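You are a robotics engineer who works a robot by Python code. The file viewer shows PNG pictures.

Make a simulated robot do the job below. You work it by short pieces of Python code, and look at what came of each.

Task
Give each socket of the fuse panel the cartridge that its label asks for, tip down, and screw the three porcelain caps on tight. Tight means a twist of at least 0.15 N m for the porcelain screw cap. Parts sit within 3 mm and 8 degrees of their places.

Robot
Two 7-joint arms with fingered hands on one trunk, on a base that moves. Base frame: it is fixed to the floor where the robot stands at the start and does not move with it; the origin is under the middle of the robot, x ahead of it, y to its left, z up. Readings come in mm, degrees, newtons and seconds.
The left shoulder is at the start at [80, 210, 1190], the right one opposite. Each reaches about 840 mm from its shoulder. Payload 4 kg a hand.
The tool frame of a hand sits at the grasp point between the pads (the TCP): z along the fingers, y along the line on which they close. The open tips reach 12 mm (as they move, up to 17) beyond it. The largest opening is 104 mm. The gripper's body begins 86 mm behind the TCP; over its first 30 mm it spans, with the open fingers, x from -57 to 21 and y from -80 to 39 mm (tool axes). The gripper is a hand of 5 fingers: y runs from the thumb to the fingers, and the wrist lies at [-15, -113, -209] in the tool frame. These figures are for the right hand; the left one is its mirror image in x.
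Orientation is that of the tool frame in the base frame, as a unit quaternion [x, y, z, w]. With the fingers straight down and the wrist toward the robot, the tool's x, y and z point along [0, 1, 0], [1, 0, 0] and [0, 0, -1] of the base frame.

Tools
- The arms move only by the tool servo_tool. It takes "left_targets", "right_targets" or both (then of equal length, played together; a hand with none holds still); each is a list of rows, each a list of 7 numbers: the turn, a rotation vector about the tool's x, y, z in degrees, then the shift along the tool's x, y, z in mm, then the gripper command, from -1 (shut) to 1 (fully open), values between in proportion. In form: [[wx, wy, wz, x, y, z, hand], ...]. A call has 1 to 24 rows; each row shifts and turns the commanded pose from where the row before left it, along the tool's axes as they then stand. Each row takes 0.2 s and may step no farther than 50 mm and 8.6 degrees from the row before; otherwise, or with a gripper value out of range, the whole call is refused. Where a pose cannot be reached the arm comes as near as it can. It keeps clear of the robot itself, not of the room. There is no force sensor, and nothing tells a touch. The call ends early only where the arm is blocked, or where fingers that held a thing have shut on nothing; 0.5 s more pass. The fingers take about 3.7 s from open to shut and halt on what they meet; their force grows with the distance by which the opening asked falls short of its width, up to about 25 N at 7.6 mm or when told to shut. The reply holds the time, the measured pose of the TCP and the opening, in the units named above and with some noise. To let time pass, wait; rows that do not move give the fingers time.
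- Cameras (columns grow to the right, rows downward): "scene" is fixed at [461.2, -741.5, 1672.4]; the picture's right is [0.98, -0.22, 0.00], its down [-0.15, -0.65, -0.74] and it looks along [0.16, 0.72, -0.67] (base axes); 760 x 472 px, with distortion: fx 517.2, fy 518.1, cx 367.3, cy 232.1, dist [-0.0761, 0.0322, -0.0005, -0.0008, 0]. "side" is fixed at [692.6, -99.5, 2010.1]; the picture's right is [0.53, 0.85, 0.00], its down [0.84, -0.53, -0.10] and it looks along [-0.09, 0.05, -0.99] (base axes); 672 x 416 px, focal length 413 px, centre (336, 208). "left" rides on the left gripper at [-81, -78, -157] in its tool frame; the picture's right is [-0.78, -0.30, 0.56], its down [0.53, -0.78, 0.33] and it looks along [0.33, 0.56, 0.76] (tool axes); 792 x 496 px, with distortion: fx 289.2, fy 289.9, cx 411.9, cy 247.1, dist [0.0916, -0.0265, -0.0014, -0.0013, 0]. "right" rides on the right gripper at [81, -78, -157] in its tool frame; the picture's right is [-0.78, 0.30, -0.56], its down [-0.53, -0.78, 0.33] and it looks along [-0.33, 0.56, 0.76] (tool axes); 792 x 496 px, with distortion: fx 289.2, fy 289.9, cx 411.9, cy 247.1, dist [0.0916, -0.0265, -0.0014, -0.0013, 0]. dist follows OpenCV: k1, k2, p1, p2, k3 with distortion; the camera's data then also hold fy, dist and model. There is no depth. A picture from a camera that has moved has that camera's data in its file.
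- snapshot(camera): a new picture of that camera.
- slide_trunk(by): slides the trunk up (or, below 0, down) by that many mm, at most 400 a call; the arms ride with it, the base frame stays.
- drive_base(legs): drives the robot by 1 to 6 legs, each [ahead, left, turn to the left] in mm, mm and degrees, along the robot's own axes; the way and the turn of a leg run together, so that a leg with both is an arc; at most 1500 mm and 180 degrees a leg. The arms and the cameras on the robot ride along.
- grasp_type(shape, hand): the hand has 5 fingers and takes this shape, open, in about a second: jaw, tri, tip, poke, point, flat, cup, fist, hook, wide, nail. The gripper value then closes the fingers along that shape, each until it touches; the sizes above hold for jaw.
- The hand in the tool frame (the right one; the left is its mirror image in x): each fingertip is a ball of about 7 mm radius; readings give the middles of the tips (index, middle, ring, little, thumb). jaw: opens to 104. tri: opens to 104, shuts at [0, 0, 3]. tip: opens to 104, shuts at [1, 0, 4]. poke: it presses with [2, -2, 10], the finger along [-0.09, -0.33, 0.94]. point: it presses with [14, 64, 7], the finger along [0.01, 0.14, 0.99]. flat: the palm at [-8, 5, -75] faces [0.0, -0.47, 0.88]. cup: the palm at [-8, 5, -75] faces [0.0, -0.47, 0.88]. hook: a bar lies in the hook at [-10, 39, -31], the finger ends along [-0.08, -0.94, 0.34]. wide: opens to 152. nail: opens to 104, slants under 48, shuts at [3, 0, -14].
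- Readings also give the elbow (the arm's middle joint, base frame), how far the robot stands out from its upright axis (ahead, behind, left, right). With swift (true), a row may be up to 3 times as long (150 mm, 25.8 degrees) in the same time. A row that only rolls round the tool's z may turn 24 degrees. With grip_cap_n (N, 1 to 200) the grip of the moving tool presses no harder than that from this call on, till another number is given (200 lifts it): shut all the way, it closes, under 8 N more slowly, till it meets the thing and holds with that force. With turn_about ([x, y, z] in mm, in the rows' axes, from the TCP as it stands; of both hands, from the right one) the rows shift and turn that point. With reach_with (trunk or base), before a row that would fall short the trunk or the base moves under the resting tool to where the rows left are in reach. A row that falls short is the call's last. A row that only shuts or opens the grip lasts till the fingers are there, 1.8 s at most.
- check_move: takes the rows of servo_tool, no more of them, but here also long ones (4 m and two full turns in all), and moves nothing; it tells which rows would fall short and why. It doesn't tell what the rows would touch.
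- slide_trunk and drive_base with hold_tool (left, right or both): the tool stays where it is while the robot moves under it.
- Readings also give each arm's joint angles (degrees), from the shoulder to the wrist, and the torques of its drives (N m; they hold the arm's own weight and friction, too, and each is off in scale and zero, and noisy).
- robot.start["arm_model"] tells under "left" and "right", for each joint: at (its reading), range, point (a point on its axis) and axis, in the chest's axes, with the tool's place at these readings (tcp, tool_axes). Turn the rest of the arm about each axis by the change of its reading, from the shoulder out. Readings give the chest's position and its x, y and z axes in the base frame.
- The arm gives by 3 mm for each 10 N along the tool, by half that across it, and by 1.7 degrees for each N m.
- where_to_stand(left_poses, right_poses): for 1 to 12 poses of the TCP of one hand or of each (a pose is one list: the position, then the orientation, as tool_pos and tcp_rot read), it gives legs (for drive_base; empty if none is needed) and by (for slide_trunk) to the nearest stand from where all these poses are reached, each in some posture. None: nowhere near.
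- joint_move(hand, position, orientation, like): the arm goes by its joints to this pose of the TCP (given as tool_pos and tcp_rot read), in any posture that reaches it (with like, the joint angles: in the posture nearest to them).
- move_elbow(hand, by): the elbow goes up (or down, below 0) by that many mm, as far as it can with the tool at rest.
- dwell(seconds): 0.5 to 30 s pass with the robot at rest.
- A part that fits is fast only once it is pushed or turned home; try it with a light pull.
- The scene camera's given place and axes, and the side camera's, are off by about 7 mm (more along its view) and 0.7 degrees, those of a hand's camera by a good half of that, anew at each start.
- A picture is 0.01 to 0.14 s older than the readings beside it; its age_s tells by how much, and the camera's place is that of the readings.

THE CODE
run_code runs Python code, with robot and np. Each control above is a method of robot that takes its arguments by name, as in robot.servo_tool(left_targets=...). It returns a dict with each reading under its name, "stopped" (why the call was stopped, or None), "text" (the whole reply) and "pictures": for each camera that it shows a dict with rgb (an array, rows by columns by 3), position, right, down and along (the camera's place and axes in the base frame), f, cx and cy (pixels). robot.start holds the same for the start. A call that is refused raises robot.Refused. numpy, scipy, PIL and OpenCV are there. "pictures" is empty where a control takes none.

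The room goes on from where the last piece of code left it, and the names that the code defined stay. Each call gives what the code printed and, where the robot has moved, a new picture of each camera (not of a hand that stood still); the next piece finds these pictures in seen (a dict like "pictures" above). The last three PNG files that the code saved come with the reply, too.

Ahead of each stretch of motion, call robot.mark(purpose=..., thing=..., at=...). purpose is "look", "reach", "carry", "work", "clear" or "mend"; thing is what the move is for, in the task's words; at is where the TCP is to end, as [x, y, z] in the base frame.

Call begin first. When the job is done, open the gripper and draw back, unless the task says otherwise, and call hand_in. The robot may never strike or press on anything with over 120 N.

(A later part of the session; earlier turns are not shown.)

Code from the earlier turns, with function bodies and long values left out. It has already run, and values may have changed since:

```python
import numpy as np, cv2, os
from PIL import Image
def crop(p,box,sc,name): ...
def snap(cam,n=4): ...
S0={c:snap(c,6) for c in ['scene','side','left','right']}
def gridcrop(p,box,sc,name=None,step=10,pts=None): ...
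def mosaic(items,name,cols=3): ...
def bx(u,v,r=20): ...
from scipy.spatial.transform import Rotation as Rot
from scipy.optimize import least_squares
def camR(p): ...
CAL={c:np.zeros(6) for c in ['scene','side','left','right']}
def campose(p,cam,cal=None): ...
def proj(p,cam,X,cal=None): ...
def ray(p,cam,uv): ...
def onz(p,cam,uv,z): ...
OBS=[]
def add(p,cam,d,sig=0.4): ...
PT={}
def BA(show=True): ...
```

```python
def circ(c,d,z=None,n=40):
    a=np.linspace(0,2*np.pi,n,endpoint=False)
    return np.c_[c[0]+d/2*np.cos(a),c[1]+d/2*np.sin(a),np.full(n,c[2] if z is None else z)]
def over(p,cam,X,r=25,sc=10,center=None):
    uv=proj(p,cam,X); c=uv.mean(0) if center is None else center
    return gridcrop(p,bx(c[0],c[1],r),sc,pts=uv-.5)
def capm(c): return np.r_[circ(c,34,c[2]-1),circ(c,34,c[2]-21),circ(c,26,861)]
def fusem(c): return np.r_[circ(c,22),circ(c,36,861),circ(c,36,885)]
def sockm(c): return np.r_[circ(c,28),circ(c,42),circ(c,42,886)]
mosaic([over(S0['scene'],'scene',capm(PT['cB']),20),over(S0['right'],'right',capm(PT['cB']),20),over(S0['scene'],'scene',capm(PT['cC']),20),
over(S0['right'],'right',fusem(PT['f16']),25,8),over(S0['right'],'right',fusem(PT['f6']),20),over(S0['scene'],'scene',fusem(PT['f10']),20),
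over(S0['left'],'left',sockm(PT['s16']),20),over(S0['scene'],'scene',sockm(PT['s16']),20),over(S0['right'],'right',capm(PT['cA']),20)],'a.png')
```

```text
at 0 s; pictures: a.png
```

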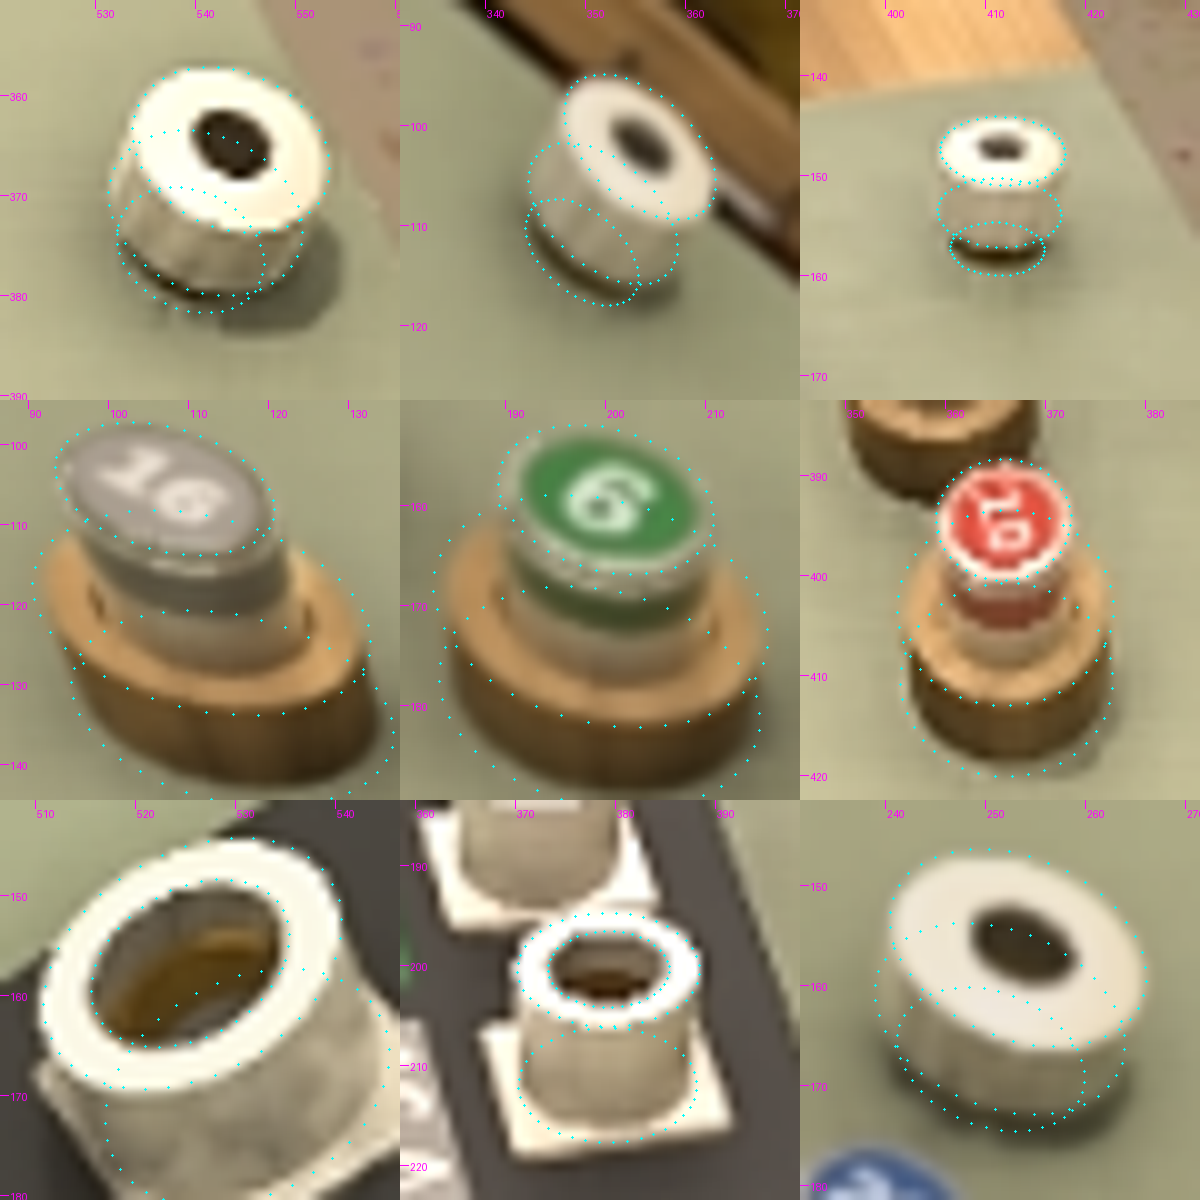

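```python
AM=robot.start['arm_model']
def fk(hand,q,full=False):
    m=AM[hand]; R=np.eye(3); t=np.zeros(3); pts=[];axs=[]
    for i in range(7):
        a=np.array(m['axis'][i]);a=a/np.linalg.norm(a); p=np.array(m['point'][i])
        pts.append(R@p+t); axs.append(R@a)
        Ri=Rot.from_rotvec(a*np.radians(q[i]-m['at'][i])).as_matrix()
        t=t+R@(p-Ri@p); R=R@Ri
    P=R@np.array(m['tcp'])+t; Rt=R@np.array(m['tool_axes']).T
    return (P,Rt,np.array(pts),np.array(axs)) if full else (P,Rt)
def Rdown(yaw): return Rot.from_euler('z',yaw,degrees=True).as_matrix()@np.array([[0,1,0],[1,0,0],[0,0,-1.]])
def ik(hand,P,R,q0,margin=3,it=80):
    rg=np.array(AM[hand]['range']); q=np.array(q0,float)
    for _ in range(it):
        p,Rt,pts,axs=fk(hand,q,True)
        e=np.r_[(P-p)/200,Rot.from_matrix(R@Rt.T).as_rotvec()]
        if np.linalg.norm(e)<2e-3: return q,True
        J=np.r_[np.cross(axs,p-pts).T/200,axs.T]
        w=np.ones(7)
        for k in range(3):
            Jw=J*w; dq=w*(Jw.T@np.linalg.solve(Jw@Jw.T+1e-3*np.eye(6),e)); dq=np.degrees(dq)
            bad=((q<=rg[:,0]+margin)&(dq<0))|((q>=rg[:,1]-margin)&(dq>0))
            if not bad.any(): break
            w[bad]=0
        dq*=min(1,15/max(1e-9,np.abs(dq).max())); q=np.clip(q+dq,rg[:,0]+margin,rg[:,1]-margin)
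    return q,False
def yawrange(hand,X,chest,head=0):
    Rc=Rot.from_euler('z',head,degrees=True).as_matrix()
    P=Rc.T@(np.array(X)-chest); sh=np.array([78,210 if hand=='left' else -210]); y0=round(np.degrees(np.arctan2(P[1]-sh[1],P[0]-sh[0]))/5)*5
    q,ok=ik(hand,P,Rdown(y0),AM[hand]['at'],it=200)
    if not ok: return None
    out=[]
    for sg in(-1,1):
        qq=q;y=y0
        while abs(y-y0)<200:
            q2,ok=ik(hand,P,Rdown(y+sg*10),qq,it=40)
            if not ok: break
            qq=q2;y+=sg*10
        out.append(y+head)
    return out
for ch in ([110,40,1190],[110,80,1190],[120,100,1190],[120,100,1280],[120,140,1190]):
    ch=np.array(ch,float); print(ch)
    print('  R',{k:yawrange('right',PT[k]+[0,0,10],ch) for k in['f10','f16','cA','cB','s16','s6','s10']})
    print('  L',{k:yawrange('left',PT[k]+[0,0,10],ch) for k in['f16','f6','f10','cA','cC','s16','s6','s10']})
def pose(X,yaw): return list(map(float,X))+list(map(float,Rot.from_matrix(Rdown(yaw)).as_quat()))
print(robot.where_to_stand(right_poses=[pose(PT['cB'],-10),pose(PT['s10']+[0,0,20],45),pose(PT['f10'],0),pose(PT['s6']+[0,0,20],-20),pose(PT['s6']+[0,0,20],100)],left_poses=[pose(PT['cC'],10)])['text'])
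ps=np.array([robot.snapshot(camera='right')['pictures']['right']['position'] for i in range(6)]);print(ps)
```

```text
[ 110.   40. 1190.]
  R {'f10': [-140, 180], 'f16': [-90, 210], 'cA': [-140, 190], 'cB': [-50, 10], 's16': [-55, 115], 's6': [-20, 90], 's10': [25, 55]}
  L {'f16': [-185, 95], 'f6': [-135, 45], 'f10': [-100, 0], 'cA': [-100, 10], 'cC': [-35, 75], 's16': [-150, 140], 's6': [-150, 150], 's10': [-130, 150]}
[ 110.   80. 1190.]
  R {'f10': [-155, 175], 'f16': [-95, 205], 'cA': [-155, 175], 'cB': [-45, 5], 's16': [-70, 120], 's6': [-40, 100], 's10': [-5, 75]}
  L {'f16': [-160, 80], 'f6': [-125, 25], 'f10': [-80, -30], 'cA': [-80, -10], 'cC': [-40, 80], 's16': [-155, 125], 's6': [-155, 145], 's10': [-135, 155]}
[ 120.  100. 1190.]
  R {'f10': [-160, 170], 'f16': [-100, 200], 'cA': [-150, 180], 'cB': [-55, 5], 's16': [-80, 130], 's6': [-50, 110], 's10': [-15, 85]}
  L {'f16': [-160, 70], 'f6': [-115, 15], 'f10': [-70, -40], 'cA': [-75, -15], 'cC': [-50, 80], 's16': [-155, 125], 's6': [-165, 145], 's10': [-155, 155]}
[ 120.  100. 1280.]
  R {'f10': [-220, 170], 'f16': [-200, 200], 'cA': [-200, 170], 'cB': [-35, -15], 's16': [-70, 120], 's6': [-40, 100], 's10': [-5, 75]}
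  L {'f16': [-150, 60], 'f6': [-115, 15], 'f10': None, 'cA': [-65, -35], 'cC': [-40, 70], 's16': [-145, 125], 's6': [-155, 155], 's10': [-145, 165]}
[ 120.  140. 1190.]
  R {'f10': [-165, 165], 'f16': [-105, 195], 'cA': [-165, 165], 'cB': [-40, -10], 's16': [-95, 135], 's6': [-65, 115], 's10': [-30, 100]}
  L {'f16': [-145, 45], 'f6': [-100, 0], 'f10': None, 'cA': None, 'cC': [-55, 85], 's16': [-150, 120], 's6': [-160, 140], 's10': [-160, 150]}
legs: None
by: None
[[ 299.4 -350.4 1338.9]
 [ 299.4 -350.4 1338.9]
 [ 299.4 -350.4 1338.9]
 [ 299.4 -350.4 1338.9]
 [ 299.4 -350.4 1338.9]
 [ 299.4 -350.4 1338.9]]
at 0 s; pictures: scene, side
```

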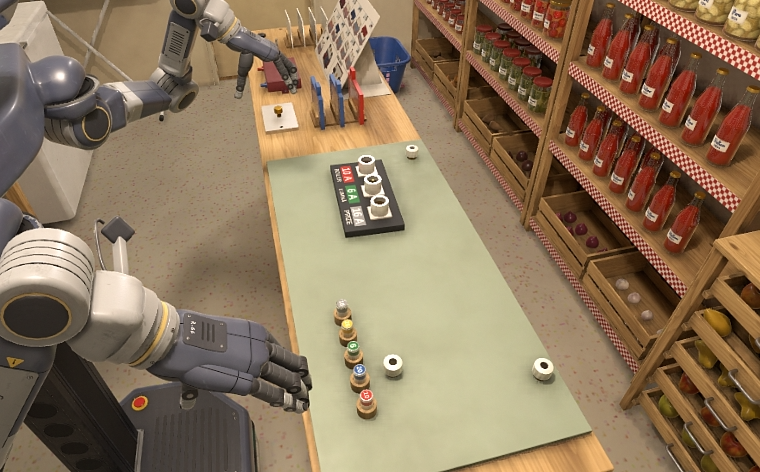

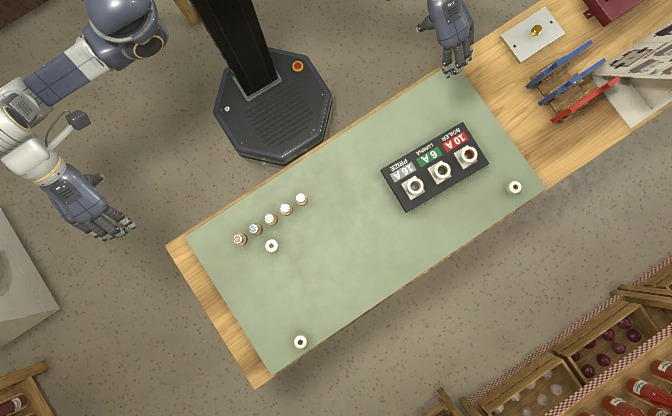

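```python
def tri(lst):
    A=np.zeros((3,3));b=np.zeros(3)
    for p,c,uv in lst:
        t,d=ray(p,c,uv); M=np.eye(3)-np.outer(d,d);A+=M;b+=M@t
    return np.linalg.solve(A,b)
e=tri([(S0['scene'],'scene',(139.5,403)),(S0['side'],'side',(298,66.5))]);print(e)
for uv in [(213,112),(240,154),(284,163),(324,139),(333,97),(306,54)]: print(uv,onz(S0['side'],'side',uv,e[2]-30).round())
for uv in [(165,247),(251,388),(440,66),(545,1)]: print('table',onz(S0['side'],'side',uv,859).round())
print('leg foot',onz(S0['right'],'right',(253,354),0))
for ps in ([pose(PT['cB'],-10)],[pose(PT['cB'],-10),pose(PT['s16'],40)],[pose([930,-200,890],0)],[pose([900,-200,890],0)],[pose(PT['cB'],-20),pose(PT['s10'],40)]):
    print(robot.where_to_stand(right_poses=ps)['text'])
gridcrop(S0['right'],(0,150,400,496),3,'a.png',step=50)
gridcrop(S0['side'],(150,0,450,250),4,'b.png',step=50)
gridcrop(S0['left'],(400,230,792,496),3,'c.png',step=50)
```

```text
[-76.08890367 184.43505604 251.67543817]
(213, 112) [-108. -242.  222.]
(240, 154) [ 119. -237.  222.]
(284, 163) [256. -94. 222.]
(324, 139) [258. 113. 222.]
(333, 97) [116. 248. 222.]
(306, 54) [-119.  250.  222.]
table [ 440. -499.  859.]
table [ 891. -490.  859.]
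table [407. 437. 859.]
table [404. 810. 859.]
leg foot [ 437.65834181 -477.36202223    0.        ]
legs: [[75.0, -150.0, 0.0], [0.0, 0.0, 30.0]]
by: -100.0
legs: [[75.0, -75.0, 0.0], [0.0, 0.0, 30.0]]
by: -100.0
legs: [[75.0, -150.0, 0.0], [0.0, 0.0, 60.0]]
by: -100.0
legs: [[75.0, -150.0, 0.0], [0.0, 0.0, 60.0]]
by: -100.0
legs: [[75.0, -75.0, 0.0], [0.0, 0.0, 60.0]]
by: 0.0
at 0 s; pictures: scene, side, a.png, b.png, c.png
```

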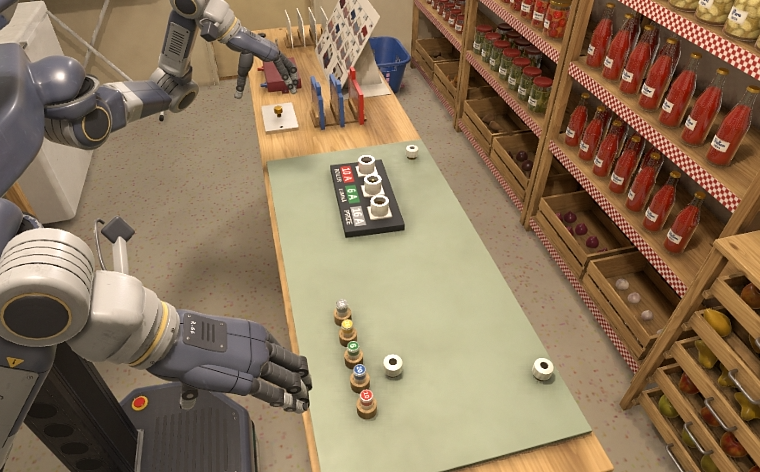

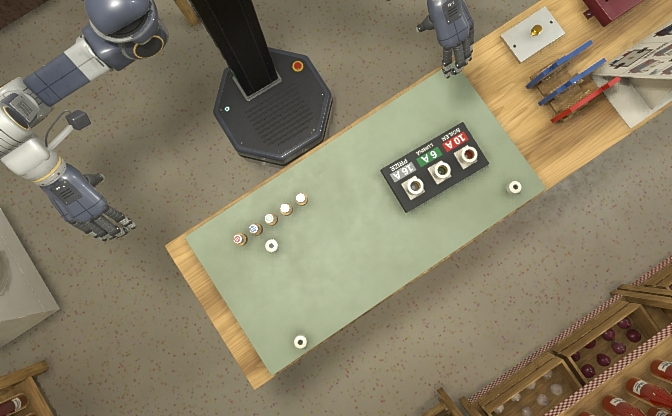

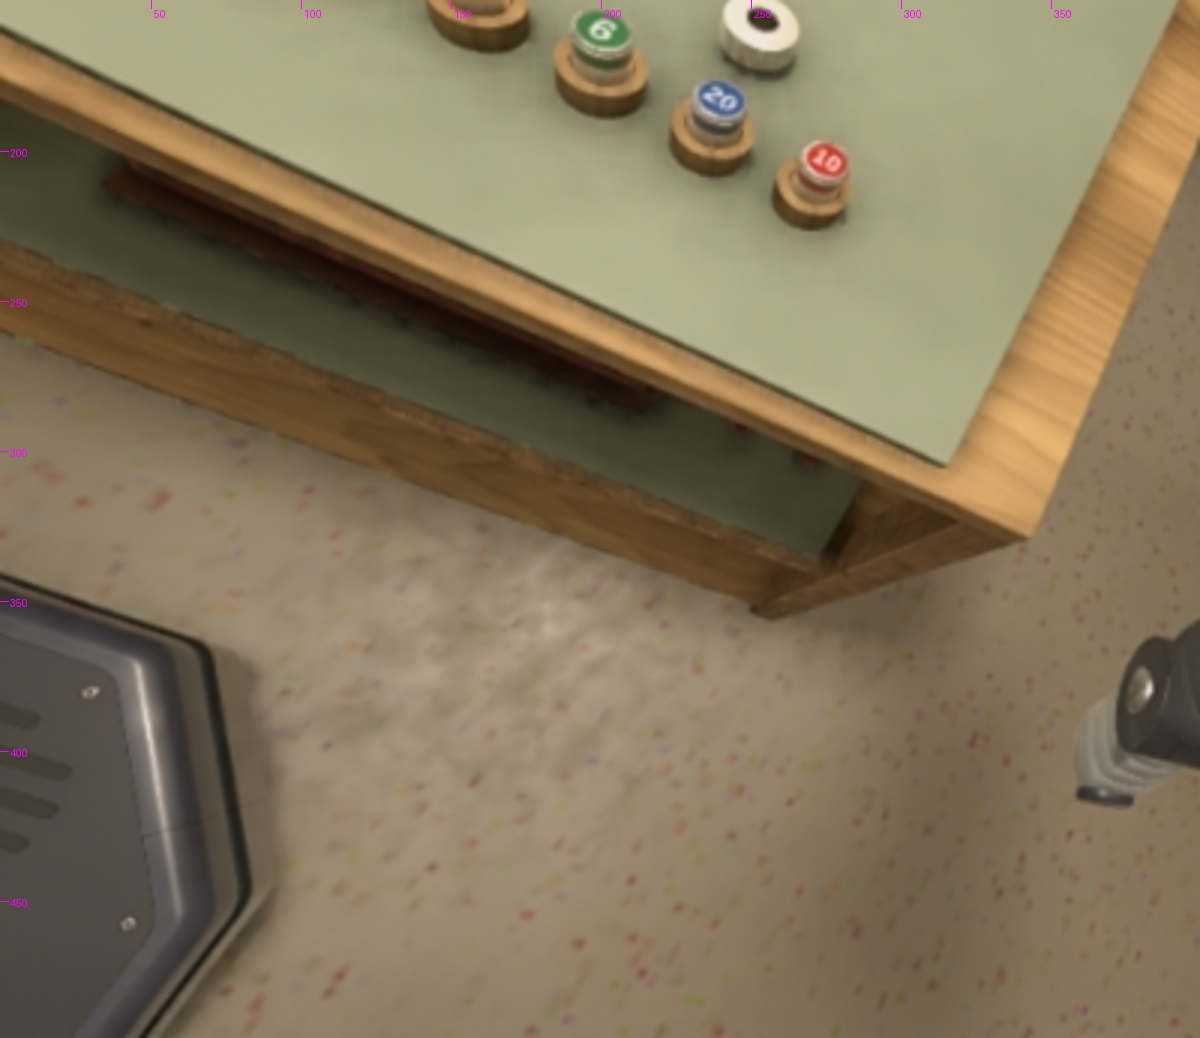

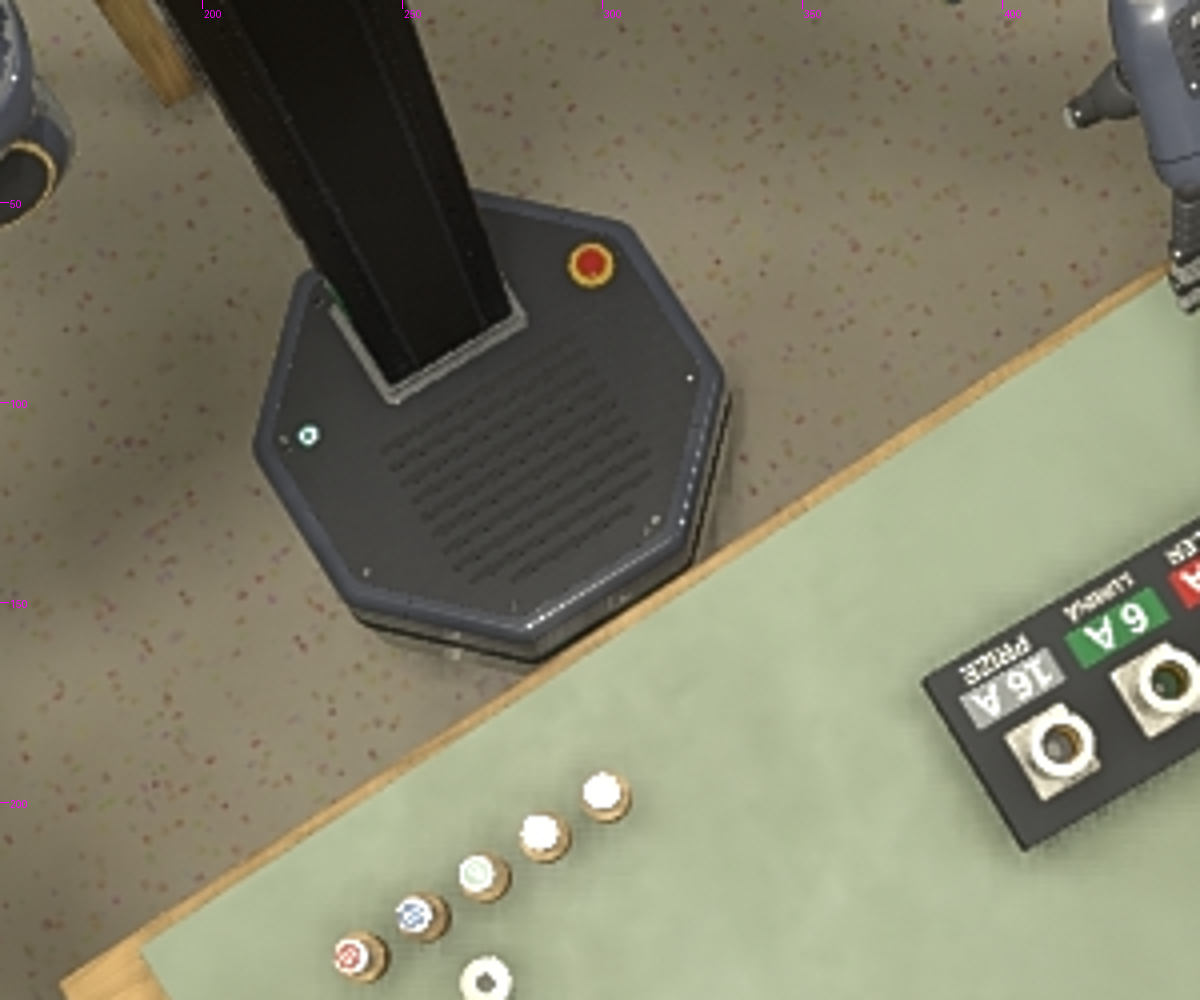

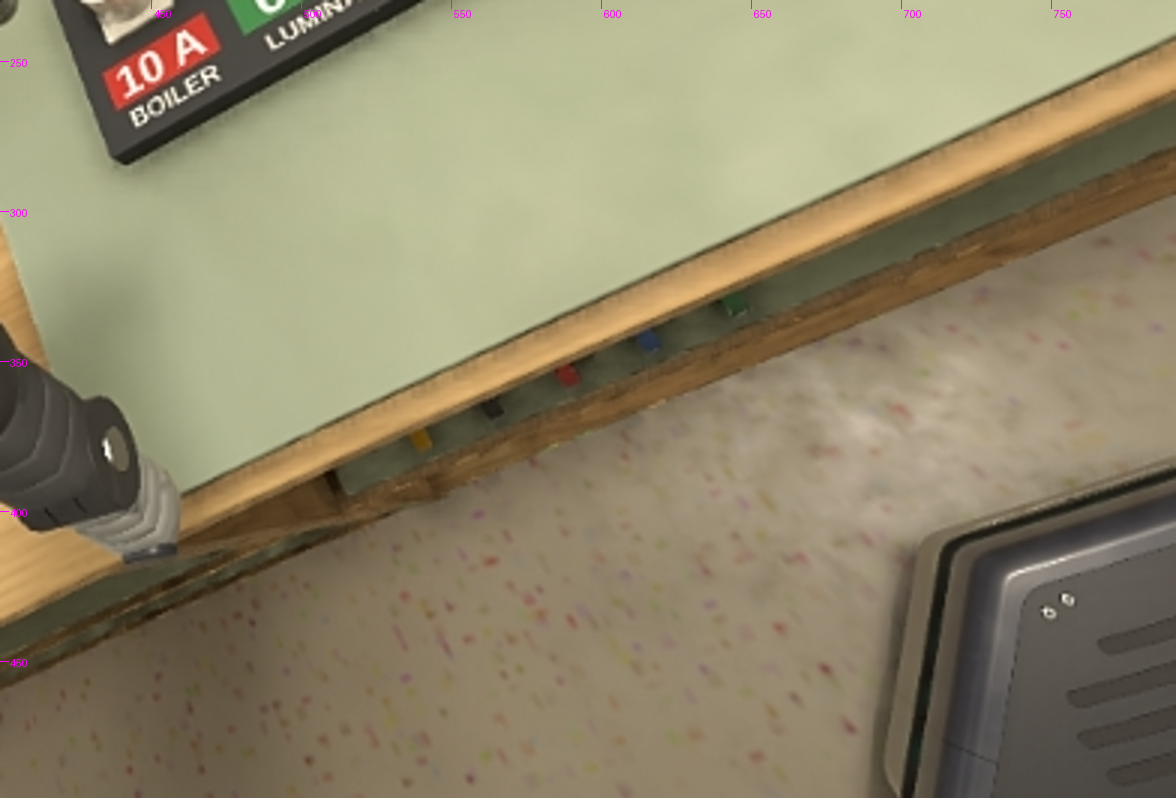

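```python
robot.mark(purpose='reach',thing='10 A cartridge',at=[535,-306,907])
r=robot.drive_base(legs=[[112,70,0]]); print(r['text'])
r=robot.grasp_type(shape='tri',hand='right'); print(r['text'])
```

```text
time: 1.9
left_tool_pos: [557.6, 377.1, 1150.1]
left_tcp_rot: [0.707, 0.707, -0.001, -0.001]
left_opening: 103.8
left_shape: jaw
left_fingertips: [[-5.6, 57.8, 2.9], [11.5, 59.0, 3.8], [27.8, 59.2, -0.1], [42.9, 56.6, -19.4], [0.2, -58.0, 1.9]]
left_joint angles: [57.2, 78.5, -34.8, 107.1, 66.0, -115.4, 26.7]
left_joint torques: [0.81, 9.84, 2.57, -0.37, -0.24, 0.62, 0.11]
left_elbow: [338.5, 529.5, 1113.8]
right_tool_pos: [488.9, -361.5, 1181.1]
right_tcp_rot: [0.706, 0.708, 0.0, 0.0]
right_opening: 104.0
right_shape: jaw
right_fingertips: [[5.7, 57.9, 2.7], [-10.8, 59.1, 4.4], [-28.6, 59.4, -0.4], [-43.0, 57.3, -19.2], [-0.6, -59.2, 1.6]]
right_joint angles: [87.8, 87.6, -39.1, 98.9, 88.9, -104.2, 8.7]
right_joint torques: [-0.17, 11.04, 4.29, -0.14, -0.12, 0.9, 0.07]
right_elbow: [186.0, -441.9, 1161.2]
trunk travel left (down, up): [-565.0, 275.0]
robot x, y, heading: [114.3, 67.4, 0.1]
stands out: [522.0, 270.0, 536.0, 564.0]
chest position: [113.2, 68.0, 1190.3]
chest axes: [[1.0, 0.0001, -0.0018], [-0.0001, 1.0, 0.0002], [0.0018, -0.0002, 1.0]]
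time: 2.8
left_tool_pos: [557.9, 376.9, 1150.1]
left_tcp_rot: [0.707, 0.707, -0.001, -0.001]
left_opening: 103.8
left_shape: jaw
left_fingertips: [[-5.6, 57.8, 2.9], [11.5, 59.0, 3.8], [27.8, 59.2, -0.1], [42.9, 56.6, -19.4], [0.2, -58.0, 1.9]]
left_joint angles: [57.2, 78.5, -34.8, 107.1, 65.9, -115.4, 26.7]
left_joint torques: [0.19, 9.66, 2.73, -0.88, -0.36, 0.78, 0.03]
left_elbow: [338.5, 529.5, 1113.8]
right_tool_pos: [489.1, -361.8, 1180.9]
right_tcp_rot: [0.706, 0.708, 0.001, -0.001]
right_opening: 102.4
right_shape: tri
right_fingertips: [[8.5, 57.7, 3.2], [-9.3, 59.8, 3.6], [-24.9, -6.9, -52.2], [-36.9, -9.3, -56.2], [-0.6, -59.2, 1.6]]
right_joint angles: [87.8, 87.6, -39.1, 98.9, 88.9, -104.2, 8.7]
right_joint torques: [-0.55, 11.48, 4.28, -0.42, -0.18, 0.94, 0.09]
right_elbow: [186.0, -441.9, 1161.2]
trunk travel left (down, up): [-565.0, 275.0]
robot x, y, heading: [114.2, 67.4, 0.1]
stands out: [522.0, 270.0, 535.0, 564.0]
chest position: [113.1, 67.7, 1190.3]
chest axes: [[1.0, 0.0, -0.0018], [0.0, 1.0, 0.0003], [0.0018, -0.0003, 1.0]]
at 3 s; pictures: scene, right, left, side
```

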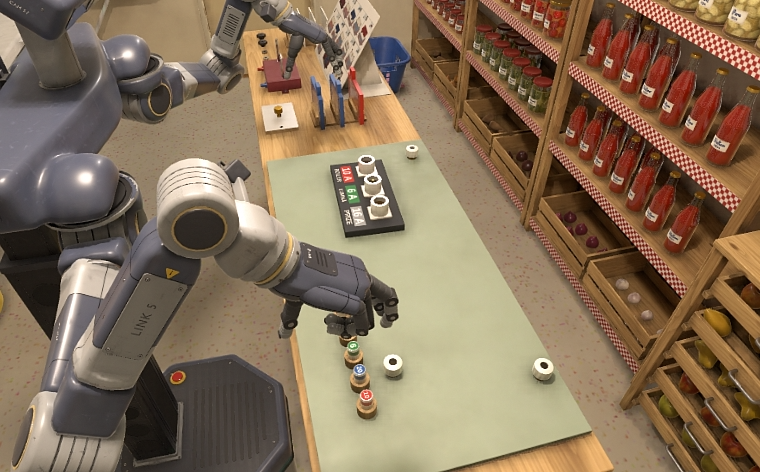

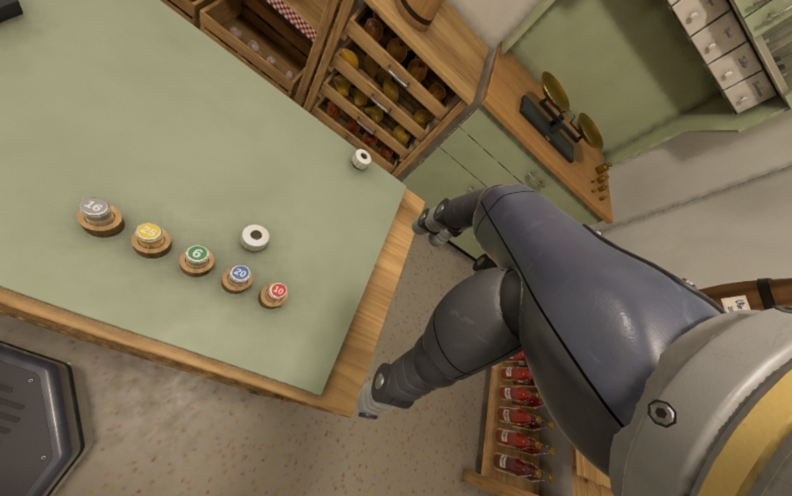

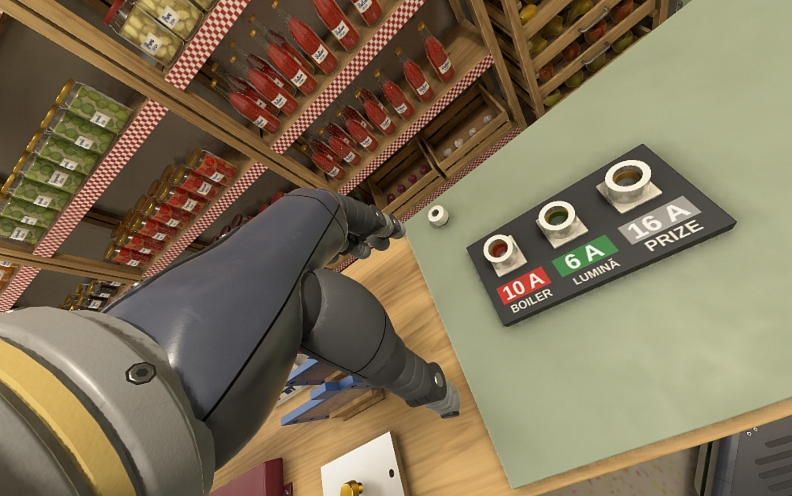

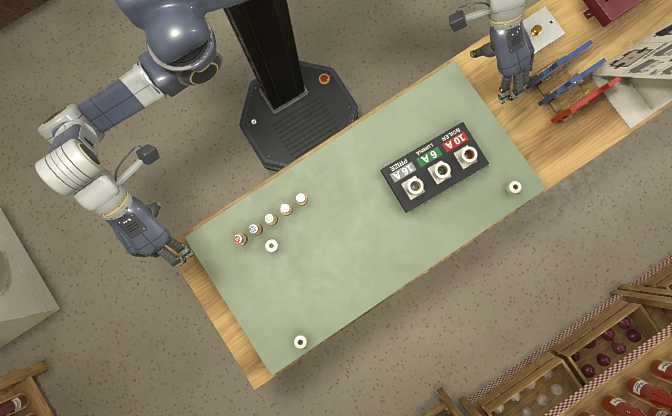

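```python
from scipy.ndimage import map_coordinates, gaussian_filter1d
def samp(p,cam,X):
    uv=proj(p,cam,X.reshape(-1,3))-.5
    im=p['rgb'].astype(float)
    return np.stack([map_coordinates(im[...,k],[uv[:,1],uv[:,0]],order=1,mode='nearest') for k in range(3)],-1).reshape(X.shape[:-1]+(3,))
def rect(p,cam,c,half=30,res=6.5,circles=()):
    n=int(2*half*res); g=(np.arange(n)+.5)/res-half
    X=np.stack([c[0]-g[:,None]+0*g[None],c[1]-g[None]+0*g[:,None],np.full((n,n),c[2])],-1)
    uv=(proj(p,cam,X.reshape(-1,3))-.5).reshape(n,n,2).astype(np.float32)
    im=cv2.remap(p['rgb'],uv[...,0],uv[...,1],cv2.INTER_CUBIC)
    for cc,d in circles:
        for q in circ(cc,d,n=36):
            cv2.circle(im,(int((half-(q[1]-c[1]))*res),int((half-(q[0]-c[0]))*res)),1,(0,255,255),-1)
    return Image.fromarray(im)
FE={'lum':lambda v:v.mean(-1),'red':lambda v:-(v[...,0]-v[...,1]),'green':lambda v:-(v[...,1]-v[...,0]),'blue':lambda v:-(v[...,2]-v[...,0]),'yellow':lambda v:-(v[...,0]-v[...,2]),'dark':lambda v:-v.mean(-1)}
def fitc(p,cam,c,d,fe='lum',w=4,angs=None,fixr=False):
    c=np.array(c,float); R=d/2
    a=np.radians(np.arange(0,360,6) if angs is None else angs)
    for it,ww in enumerate([w,w,min(w,2.5),min(w,2)]):
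        rr=np.arange(R-ww,R+ww,.1)
        X=np.stack([c[0]+np.cos(a)[:,None]*rr,c[1]+np.sin(a)[:,None]*rr,np.full((len(a),len(rr)),c[2])],-1)
        g=gaussian_filter1d(FE[fe](samp(p,cam,X)),5,axis=1,order=1,mode='nearest')
        k=g.argmax(1); E=X[np.arange(len(a)),k,:2]; wt=np.clip(g.max(1)/np.percentile(g.max(1),70),0,1)
        so=least_squares(lambda x:np.r_[wt*(np.hypot(*(E-x[:2]).T)-x[2]),(x[2]-d/2)*(50 if fixr else .3)],[c[0],c[1],R],loss='cauchy',f_scale=.3)
        c[:2]=so.x[:2];R=so.x[2]
    return c,2*R,np.median(np.abs(so.fun))
SPEC={'f10':(18,'red'),'f6':(18,'green'),'f20':(18,'blue'),'f25':(18,'yellow'),'cA':(13.5,'lum'),'cB':(13.5,'lum'),'cC':(13.5,'lum'),'s10':(28,'lum'),'s6':(28,'lum'),'s16':(28,'lum')}
def meas(p,cam,keys,addobs=True,sig=.3):
    ims=[]
    for k in keys:
        d,fe=SPEC[k]; c,dd,e=fitc(p,cam,PT[k],d,fe)
        print(cam,k,c.round(1),'d',round(dd,1),'err',round(e,2),'shift',(c-PT[k])[:2].round(1))
        if addobs: add(p,cam,{k:proj(p,cam,c)[0]},sig)
        ims.append(rect(p,cam,PT[k],25,6,[(c,dd)]))
    return ims
S1={c:snap(c,4) for c in['left','right']}
ims=meas(S1['right'],'right',['f10','f20','f6','f25','cA','cB'])+meas(S1['left'],'left',['s10','s6','s16','cC'])
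mosaic(ims,'a.png',4)
gridcrop(S1['left'],(470,140,680,290),6,'b.png')
BA()
```

```text
right f10 [ 536.  -305.6  912.9] d 17.4 err 0.1 shift [0.5 0.9]
right f20 [ 534.1 -255.6  912.9] d 18.3 err 0.16 shift [0.2 1.1]
right f6 [ 532.8 -205.8  912.9] d 17.5 err 0.09 shift [0.5 1.1]
right f25 [ 531.6 -155.7  912.9] d 17.5 err 0.08 shift [0.6 1.2]
right cA [ 596.4 -240.7  894.1] d 14.0 err 0.1 shift [0.2 1.2]
right cB [ 852.4 -306.2  894.1] d 13.4 err 0.17 shift [-0.8  1.7]
left s10 [670.6 338.4 920.7] d 27.9 err 0.15 shift [ 0.1 -1.8]
left s6 [668.4 253.4 920.7] d 27.7 err 0.1 shift [ 0.1 -1.3]
left s16 [666.3 168.4 920.7] d 27.8 err 0.1 shift [ 0.  -0.7]
left cC [811.3 406.2 894.1] d 14.0 err 0.19 shift [-0.5 -1.5]
scene [-0.2  -1.03 -0.23 -6.68  2.59  0.93]
side [-0.24 -0.07 -0.18  2.7  -0.11 -2.09]
left [ 0.07  0.5  -0.3  -1.15  0.77  0.4 ]
right [-0.02 -0.02  0.05  2.58  0.11  4.3 ]
cA [ 596.8 -242.6  892.9] [2.5 2.6 3.2]
cB [ 854.4 -308.   892.9] [2.8 2.7 3.2]
cC [811.3 405.7 892.9] [2.8 2.9 3.2]
f10 [ 536.3 -307.8  911.4] [2.5 2.6 3. ]
f16 [ 529.2 -108.   911.4] [2.5 2.6 3. ]
f20 [ 534.4 -257.6  911.4] [2.5 2.6 3. ]
f25 [ 531.4 -157.4  911.4] [2.4 2.6 3. ]
f6 [ 532.8 -207.6  911.4] [2.4 2.5 3. ]
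mFL [862.7 492.1 860.3] [3.1 3.7 3.6]
mFR [ 893.9 -425.   860.3] [3.1 2.9 3.6]
mNR [ 446.  -440.5  860.3] [2.7 2.9 3.6]
pFL [720.1 386.8 881.1] [2.7 3.1 3.2]
pFR [713.6 118.6 881.1] [2.6 2.8 3.2]
pNL [583.6 390.4 881.1] [2.7 3.1 3.2]
pNR [576.  122.3 881.1] [2.5 2.7 3.2]
s10 [670.4 338.6 919.7] [2.5 2.6 3. ]
s16 [666.  168.5 919.7] [2.4 2.6 3. ]
s6 [668.2 253.6 919.7] [2.4 2.6 3. ]
rms 0.5724171247268516
side pNR [ 0. -2.]
scene pNL [ 1.8 -0. ]
right mFR [-0.4  1.8]
left pNL [0.9 1.7]
at 3 s; pictures: a.png, b.png
```

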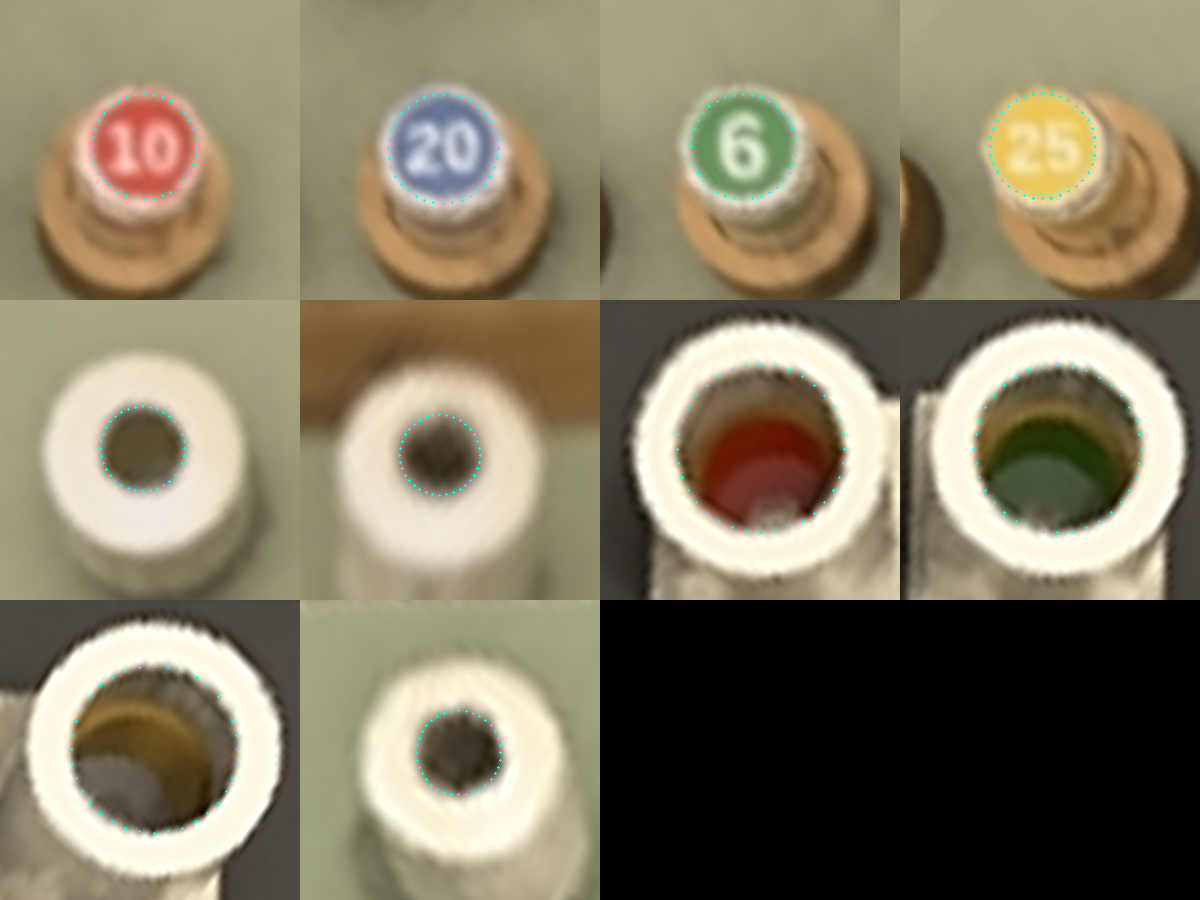

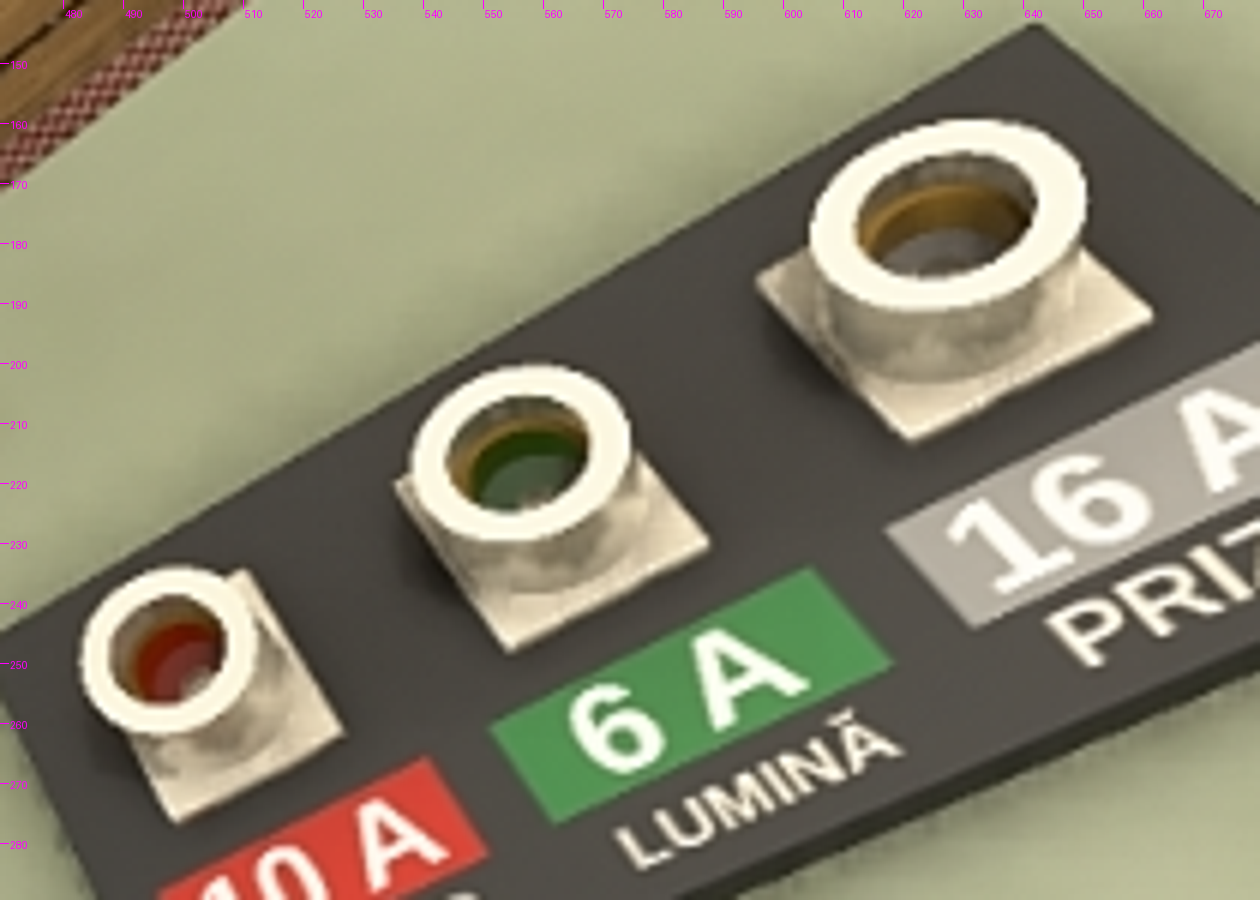

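```python
ST=dict(r)
GRIP={'left':1.,'right':1.}
def g_of(o): return float(np.clip(o/52-1,-1,1))
def cur(hand): return np.array(ST[hand+'_tool_pos'],float),Rot.from_quat(ST[hand+'_tcp_rot']).as_matrix()
def yaw_of(R): return np.degrees(np.arctan2(R[1,1],R[0,1]))
def rows_from(P0,R0,poses):
    rows=[]
    for P,R,g in poses:
        rows.append([float(v) for v in np.r_[np.degrees(Rot.from_matrix(R0.T@R).as_rotvec()),R0.T@(P-P0),g]]); P0,R0=P,R
    return rows
def path(P0,R0,way,R1,g,n=None,step=35,ease=True,rspan=(0,1)):
    W=np.array([P0]+[np.array(w,float) for w in way]); L=np.r_[0,np.cumsum(np.linalg.norm(np.diff(W,axis=0),axis=1))]
    rv=Rot.from_matrix(R0.T@R1).as_rotvec()
    if n is None: n=max(1,int(np.ceil(max(L[-1]/step,np.degrees(np.linalg.norm(rv))/(rspan[1]-rspan[0])/6.2))))
    out=[]
    for i in range(1,n+1):
        u=i/n
        if ease: u=u-0.35*np.sin(2*np.pi*u)/(2*np.pi)
        P=np.array([np.interp(u*L[-1],L,W[:,k]) for k in range(3)])
        ur=np.clip((u-rspan[0])/(rspan[1]-rspan[0]),0,1)
        out.append((P,R0@Rot.from_rotvec(rv*ur).as_matrix(),g))
    return out
def plan(hand,way,R1,g,**k):
    P0,R0=cur(hand); return rows_from(P0,R0,path(P0,R0,way,R1,g,**k))
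def show(hand):
    P,R=cur(hand); print(hand,'t',ST['time'],P,'yaw %.1f'%yaw_of(R),'tilt',np.degrees(R[:2,2]).round(2),'open',ST[hand+'_opening'],'stop',ST['stopped'])
    f=ST[hand+'_fingertips']; print('   tips',f[0],f[1],f[4],'\n   q',ST[hand+'_joint angles'],'tau',ST[hand+'_joint torques'],'chest',ST['chest position'])
def servo(quiet=False,**k):
    global ST
    r=robot.servo_tool(**k); ST=dict(r)
    for h in('left','right'):
        if h+'_targets' in k:
            GRIP[h]=k[h+'_targets'][-1][6]
            if not quiet: show(h)
    if r['stopped']: print(r['text'])
    return r
tgt=PT['f10']+[0,0,30]
rr=plan('right',[tgt],Rdown(40),g_of(40),n=9)
ll=plan('left',[[500,505,1150]],Rdown(0),1,n=9)
print(robot.check_move(right_targets=rr,left_targets=ll)['text'])
robot.mark(purpose='reach',thing='10 A cartridge',at=[536,-308,905])
r=servo(right_targets=rr,left_targets=ll); print(r['pictures'].keys())
```

```text
every row is in reach
left fingertips at the last pose, as now bent (base frame): [[557.0, 500.0, 1148.0], [558.0, 517.0, 1147.0], [559.0, 534.0, 1151.0], [556.0, 549.0, 1170.0], [440.0, 506.0, 1149.0]]
right fingertips at the last pose, as now bent (base frame): [[574.0, -265.0, 940.0], [586.0, -278.0, 939.0], [546.0, -332.0, 995.0], [552.0, -342.0, 999.0], [490.0, -346.0, 941.0]]
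left t 5.7 [ 499.9  505.8 1151.3] yaw 0.0 tilt [-0.16  0.  ] open 103.8 stop None
   tips [-5.6, 57.8, 2.9] [11.5, 59.0, 3.8] [0.2, -58.0, 1.9] 
   q [88.8, 83.7, -43.5, 100.6, 86.0, -100.2, 6.9] tau [0.53, 10.0, 3.52, -0.48, -0.03, 0.76, 0.04] chest [113.2, 69.7, 1192.2]
right t 5.7 [ 533.3 -309.9  943.1] yaw 39.9 tilt [-0.41 -0.06] open 39.8 stop None
   tips [9.0, 26.6, 3.7] [-9.6, 27.1, 4.2] [0.6, -28.7, 2.7] 
   q [85.3, 54.1, -61.9, 97.0, 78.9, -89.7, -40.4] tau [-0.92, 9.83, 4.48, 3.38, 0.64, 0.64, 0.06] chest [113.2, 69.7, 1192.2]
dict_keys([])
at 6 s; pictures: scene, right, left, side
```

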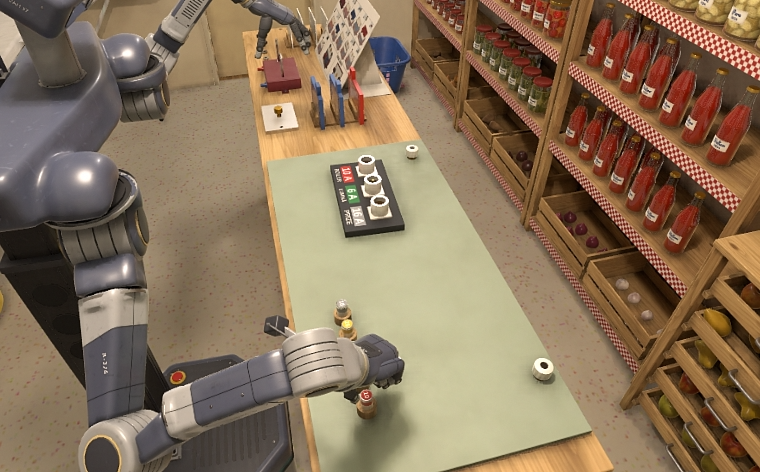

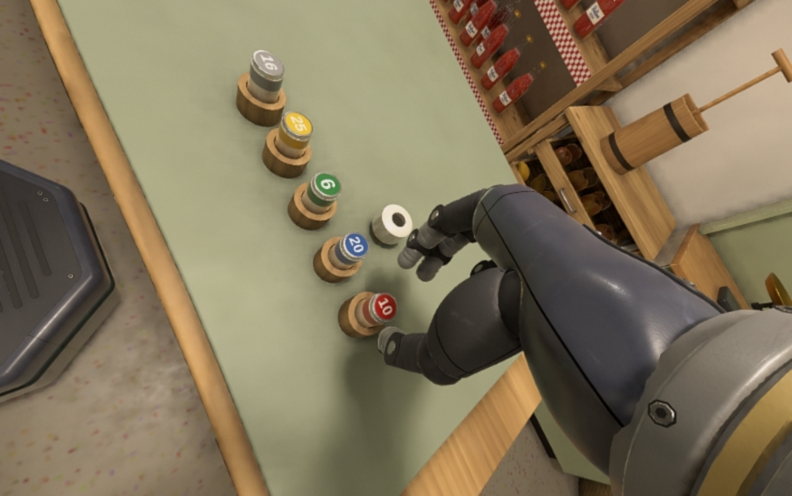

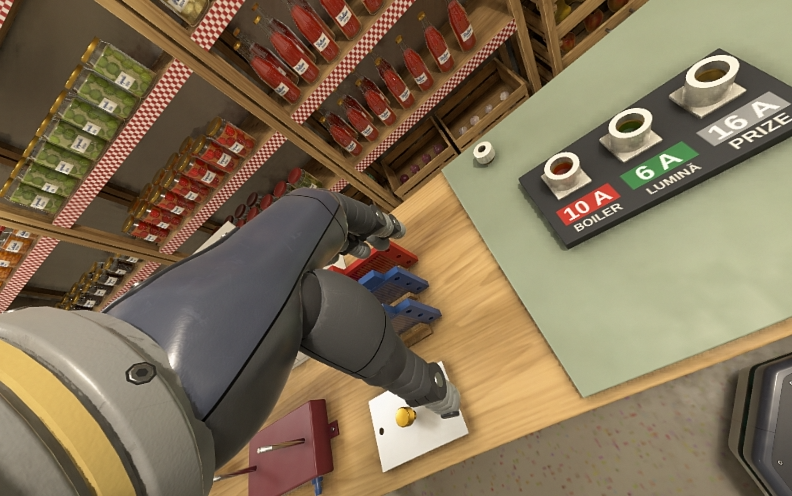

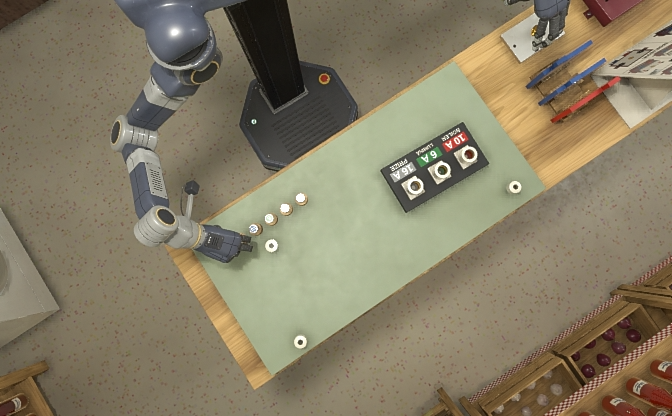

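```python
S2={c:snap(c,4) for c in['left','right']}
ims=meas(S2['right'],'right',['f10','f20','f6','f25','cA'])+meas(S2['left'],'left',['s10','s6','s16','cC'])
mosaic(ims,'a.png',5)
BA()
P,R=cur('right'); print(R.T@(S2['right']['position']-P), R.T@camR(S2['right']))
def tipsover(p,hand):
    P,R=cur(hand); out=[]
    for i in (0,1,4):
        c=P+R@np.array(ST[hand+'_fingertips'][i]); Rc,t=campose(p,hand); d=c-t; d/=np.linalg.norm(d); u=np.cross(d,[0,0,1]);u/=np.linalg.norm(u);v=np.cross(d,u)
        a=np.linspace(0,6.28,24); out+=[c]+list(c+7*(np.cos(a)[:,None]*u+np.sin(a)[:,None]*v))
    return np.array(out)
X=np.r_[tipsover(S2['right'],'right'),circ(PT['f10'],21),circ(PT['f10'],35,884),circ(PT['f10'],35,861),circ(PT['cA'],33)]
gridcrop(S2['right'],(320,195,470,360),7,'b.png',pts=proj(S2['right'],'right',X)-.5)
gridcrop(S2['right'],(220,40,350,190),7,'c.png',pts=proj(S2['right'],'right',np.r_[circ(PT['f16'],21),circ(PT['f16'],35,884),circ(PT['f16'],35,861)])-.5)
```

```text
right f10 [ 536.7 -307.7  911.4] d 17.9 err 0.07 shift [0.3 0.1]
right f20 [ 534.6 -257.4  911.4] d 17.8 err 0.09 shift [0.2 0.2]
right f6 [ 532.5 -207.1  911.4] d 17.6 err 0.01 shift [-0.3  0.6]
right f25 [ 530.4 -156.6  911.4] d 18.1 err 0.07 shift [-0.9  0.8]
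right cA [ 596.5 -241.9  892.9] d 14.3 err 0.09 shift [-0.2  0.7]
left s10 [670.9 339.2 919.7] d 27.8 err 0.08 shift [0.5 0.6]
left s6 [668.4 254.  919.7] d 27.9 err 0.1 shift [0.3 0.4]
left s16 [666.  169.  919.7] d 27.9 err 0.1 shift [0.  0.5]
left cC [812.7 406.6 892.9] d 13.7 err 0.23 shift [1.5 0.9]
scene [-0.19 -1.04 -0.2  -6.44  3.32  0.42]
side [-0.22 -0.03 -0.16  1.33  0.62 -2.61]
left [ 0.05  0.62 -0.19 -1.97  0.39  0.09]
right [ 0.04 -0.08  0.16  3.04  1.52  5.56]
cA [ 596.7 -243.2  892.5] [1.1 1.1 3. ]
cB [ 854.3 -308.8  892.5] [1.5 1.3 3. ]
cC [811.9 405.7 892.5] [2.  1.9 3. ]
f10 [ 536.3 -308.5  911.5] [1.  1.  2.9]
f16 [ 529.2 -109.   911.5] [1.3 1.3 2.9]
f20 [ 534.4 -258.6  911.5] [1.  1.1 2.9]
f25 [ 531.  -158.3  911.5] [1.1 1.2 2.8]
f6 [ 532.6 -208.5  911.5] [1.1 1.2 2.9]
mFL [863.  492.  859.8] [2.5 2.9 3.4]
mFR [ 893.8 -425.9  859.9] [1.8 1.6 3.4]
mNR [ 445.8 -440.9  859.8] [1.2 1.2 3.4]
pFL [720.2 386.5 880.6] [2.  2.1 3. ]
pFR [713.5 117.9 880.6] [1.7 1.7 3. ]
pNL [583.6 390.3 880.6] [2.  2.3 3. ]
pNR [575.7 121.8 880.6] [1.6 1.7 3. ]
s10 [670.7 338.6 919.1] [1.7 1.7 2.8]
s16 [665.8 168.  919.1] [1.6 1.7 2.8]
s6 [668.2 253.3 919.1] [1.6 1.7 2.8]
rms 0.6032603388591861
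side pNR [-0.1 -2.2]
scene pNL [ 1.8 -0.1]
right mFR [-0.3  1.7]
left pNL [1.  1.8]
right f25 [1.6 0. ]
[  82.4513456   -77.06960245 -157.32031651] [[-0.7756866  -0.53489201 -0.33496394]
 [ 0.29699483 -0.7776779   0.55408587]
 [-0.55687016  0.33031443  0.76209449]]
at 6 s; pictures: a.png, b.png, c.png
```

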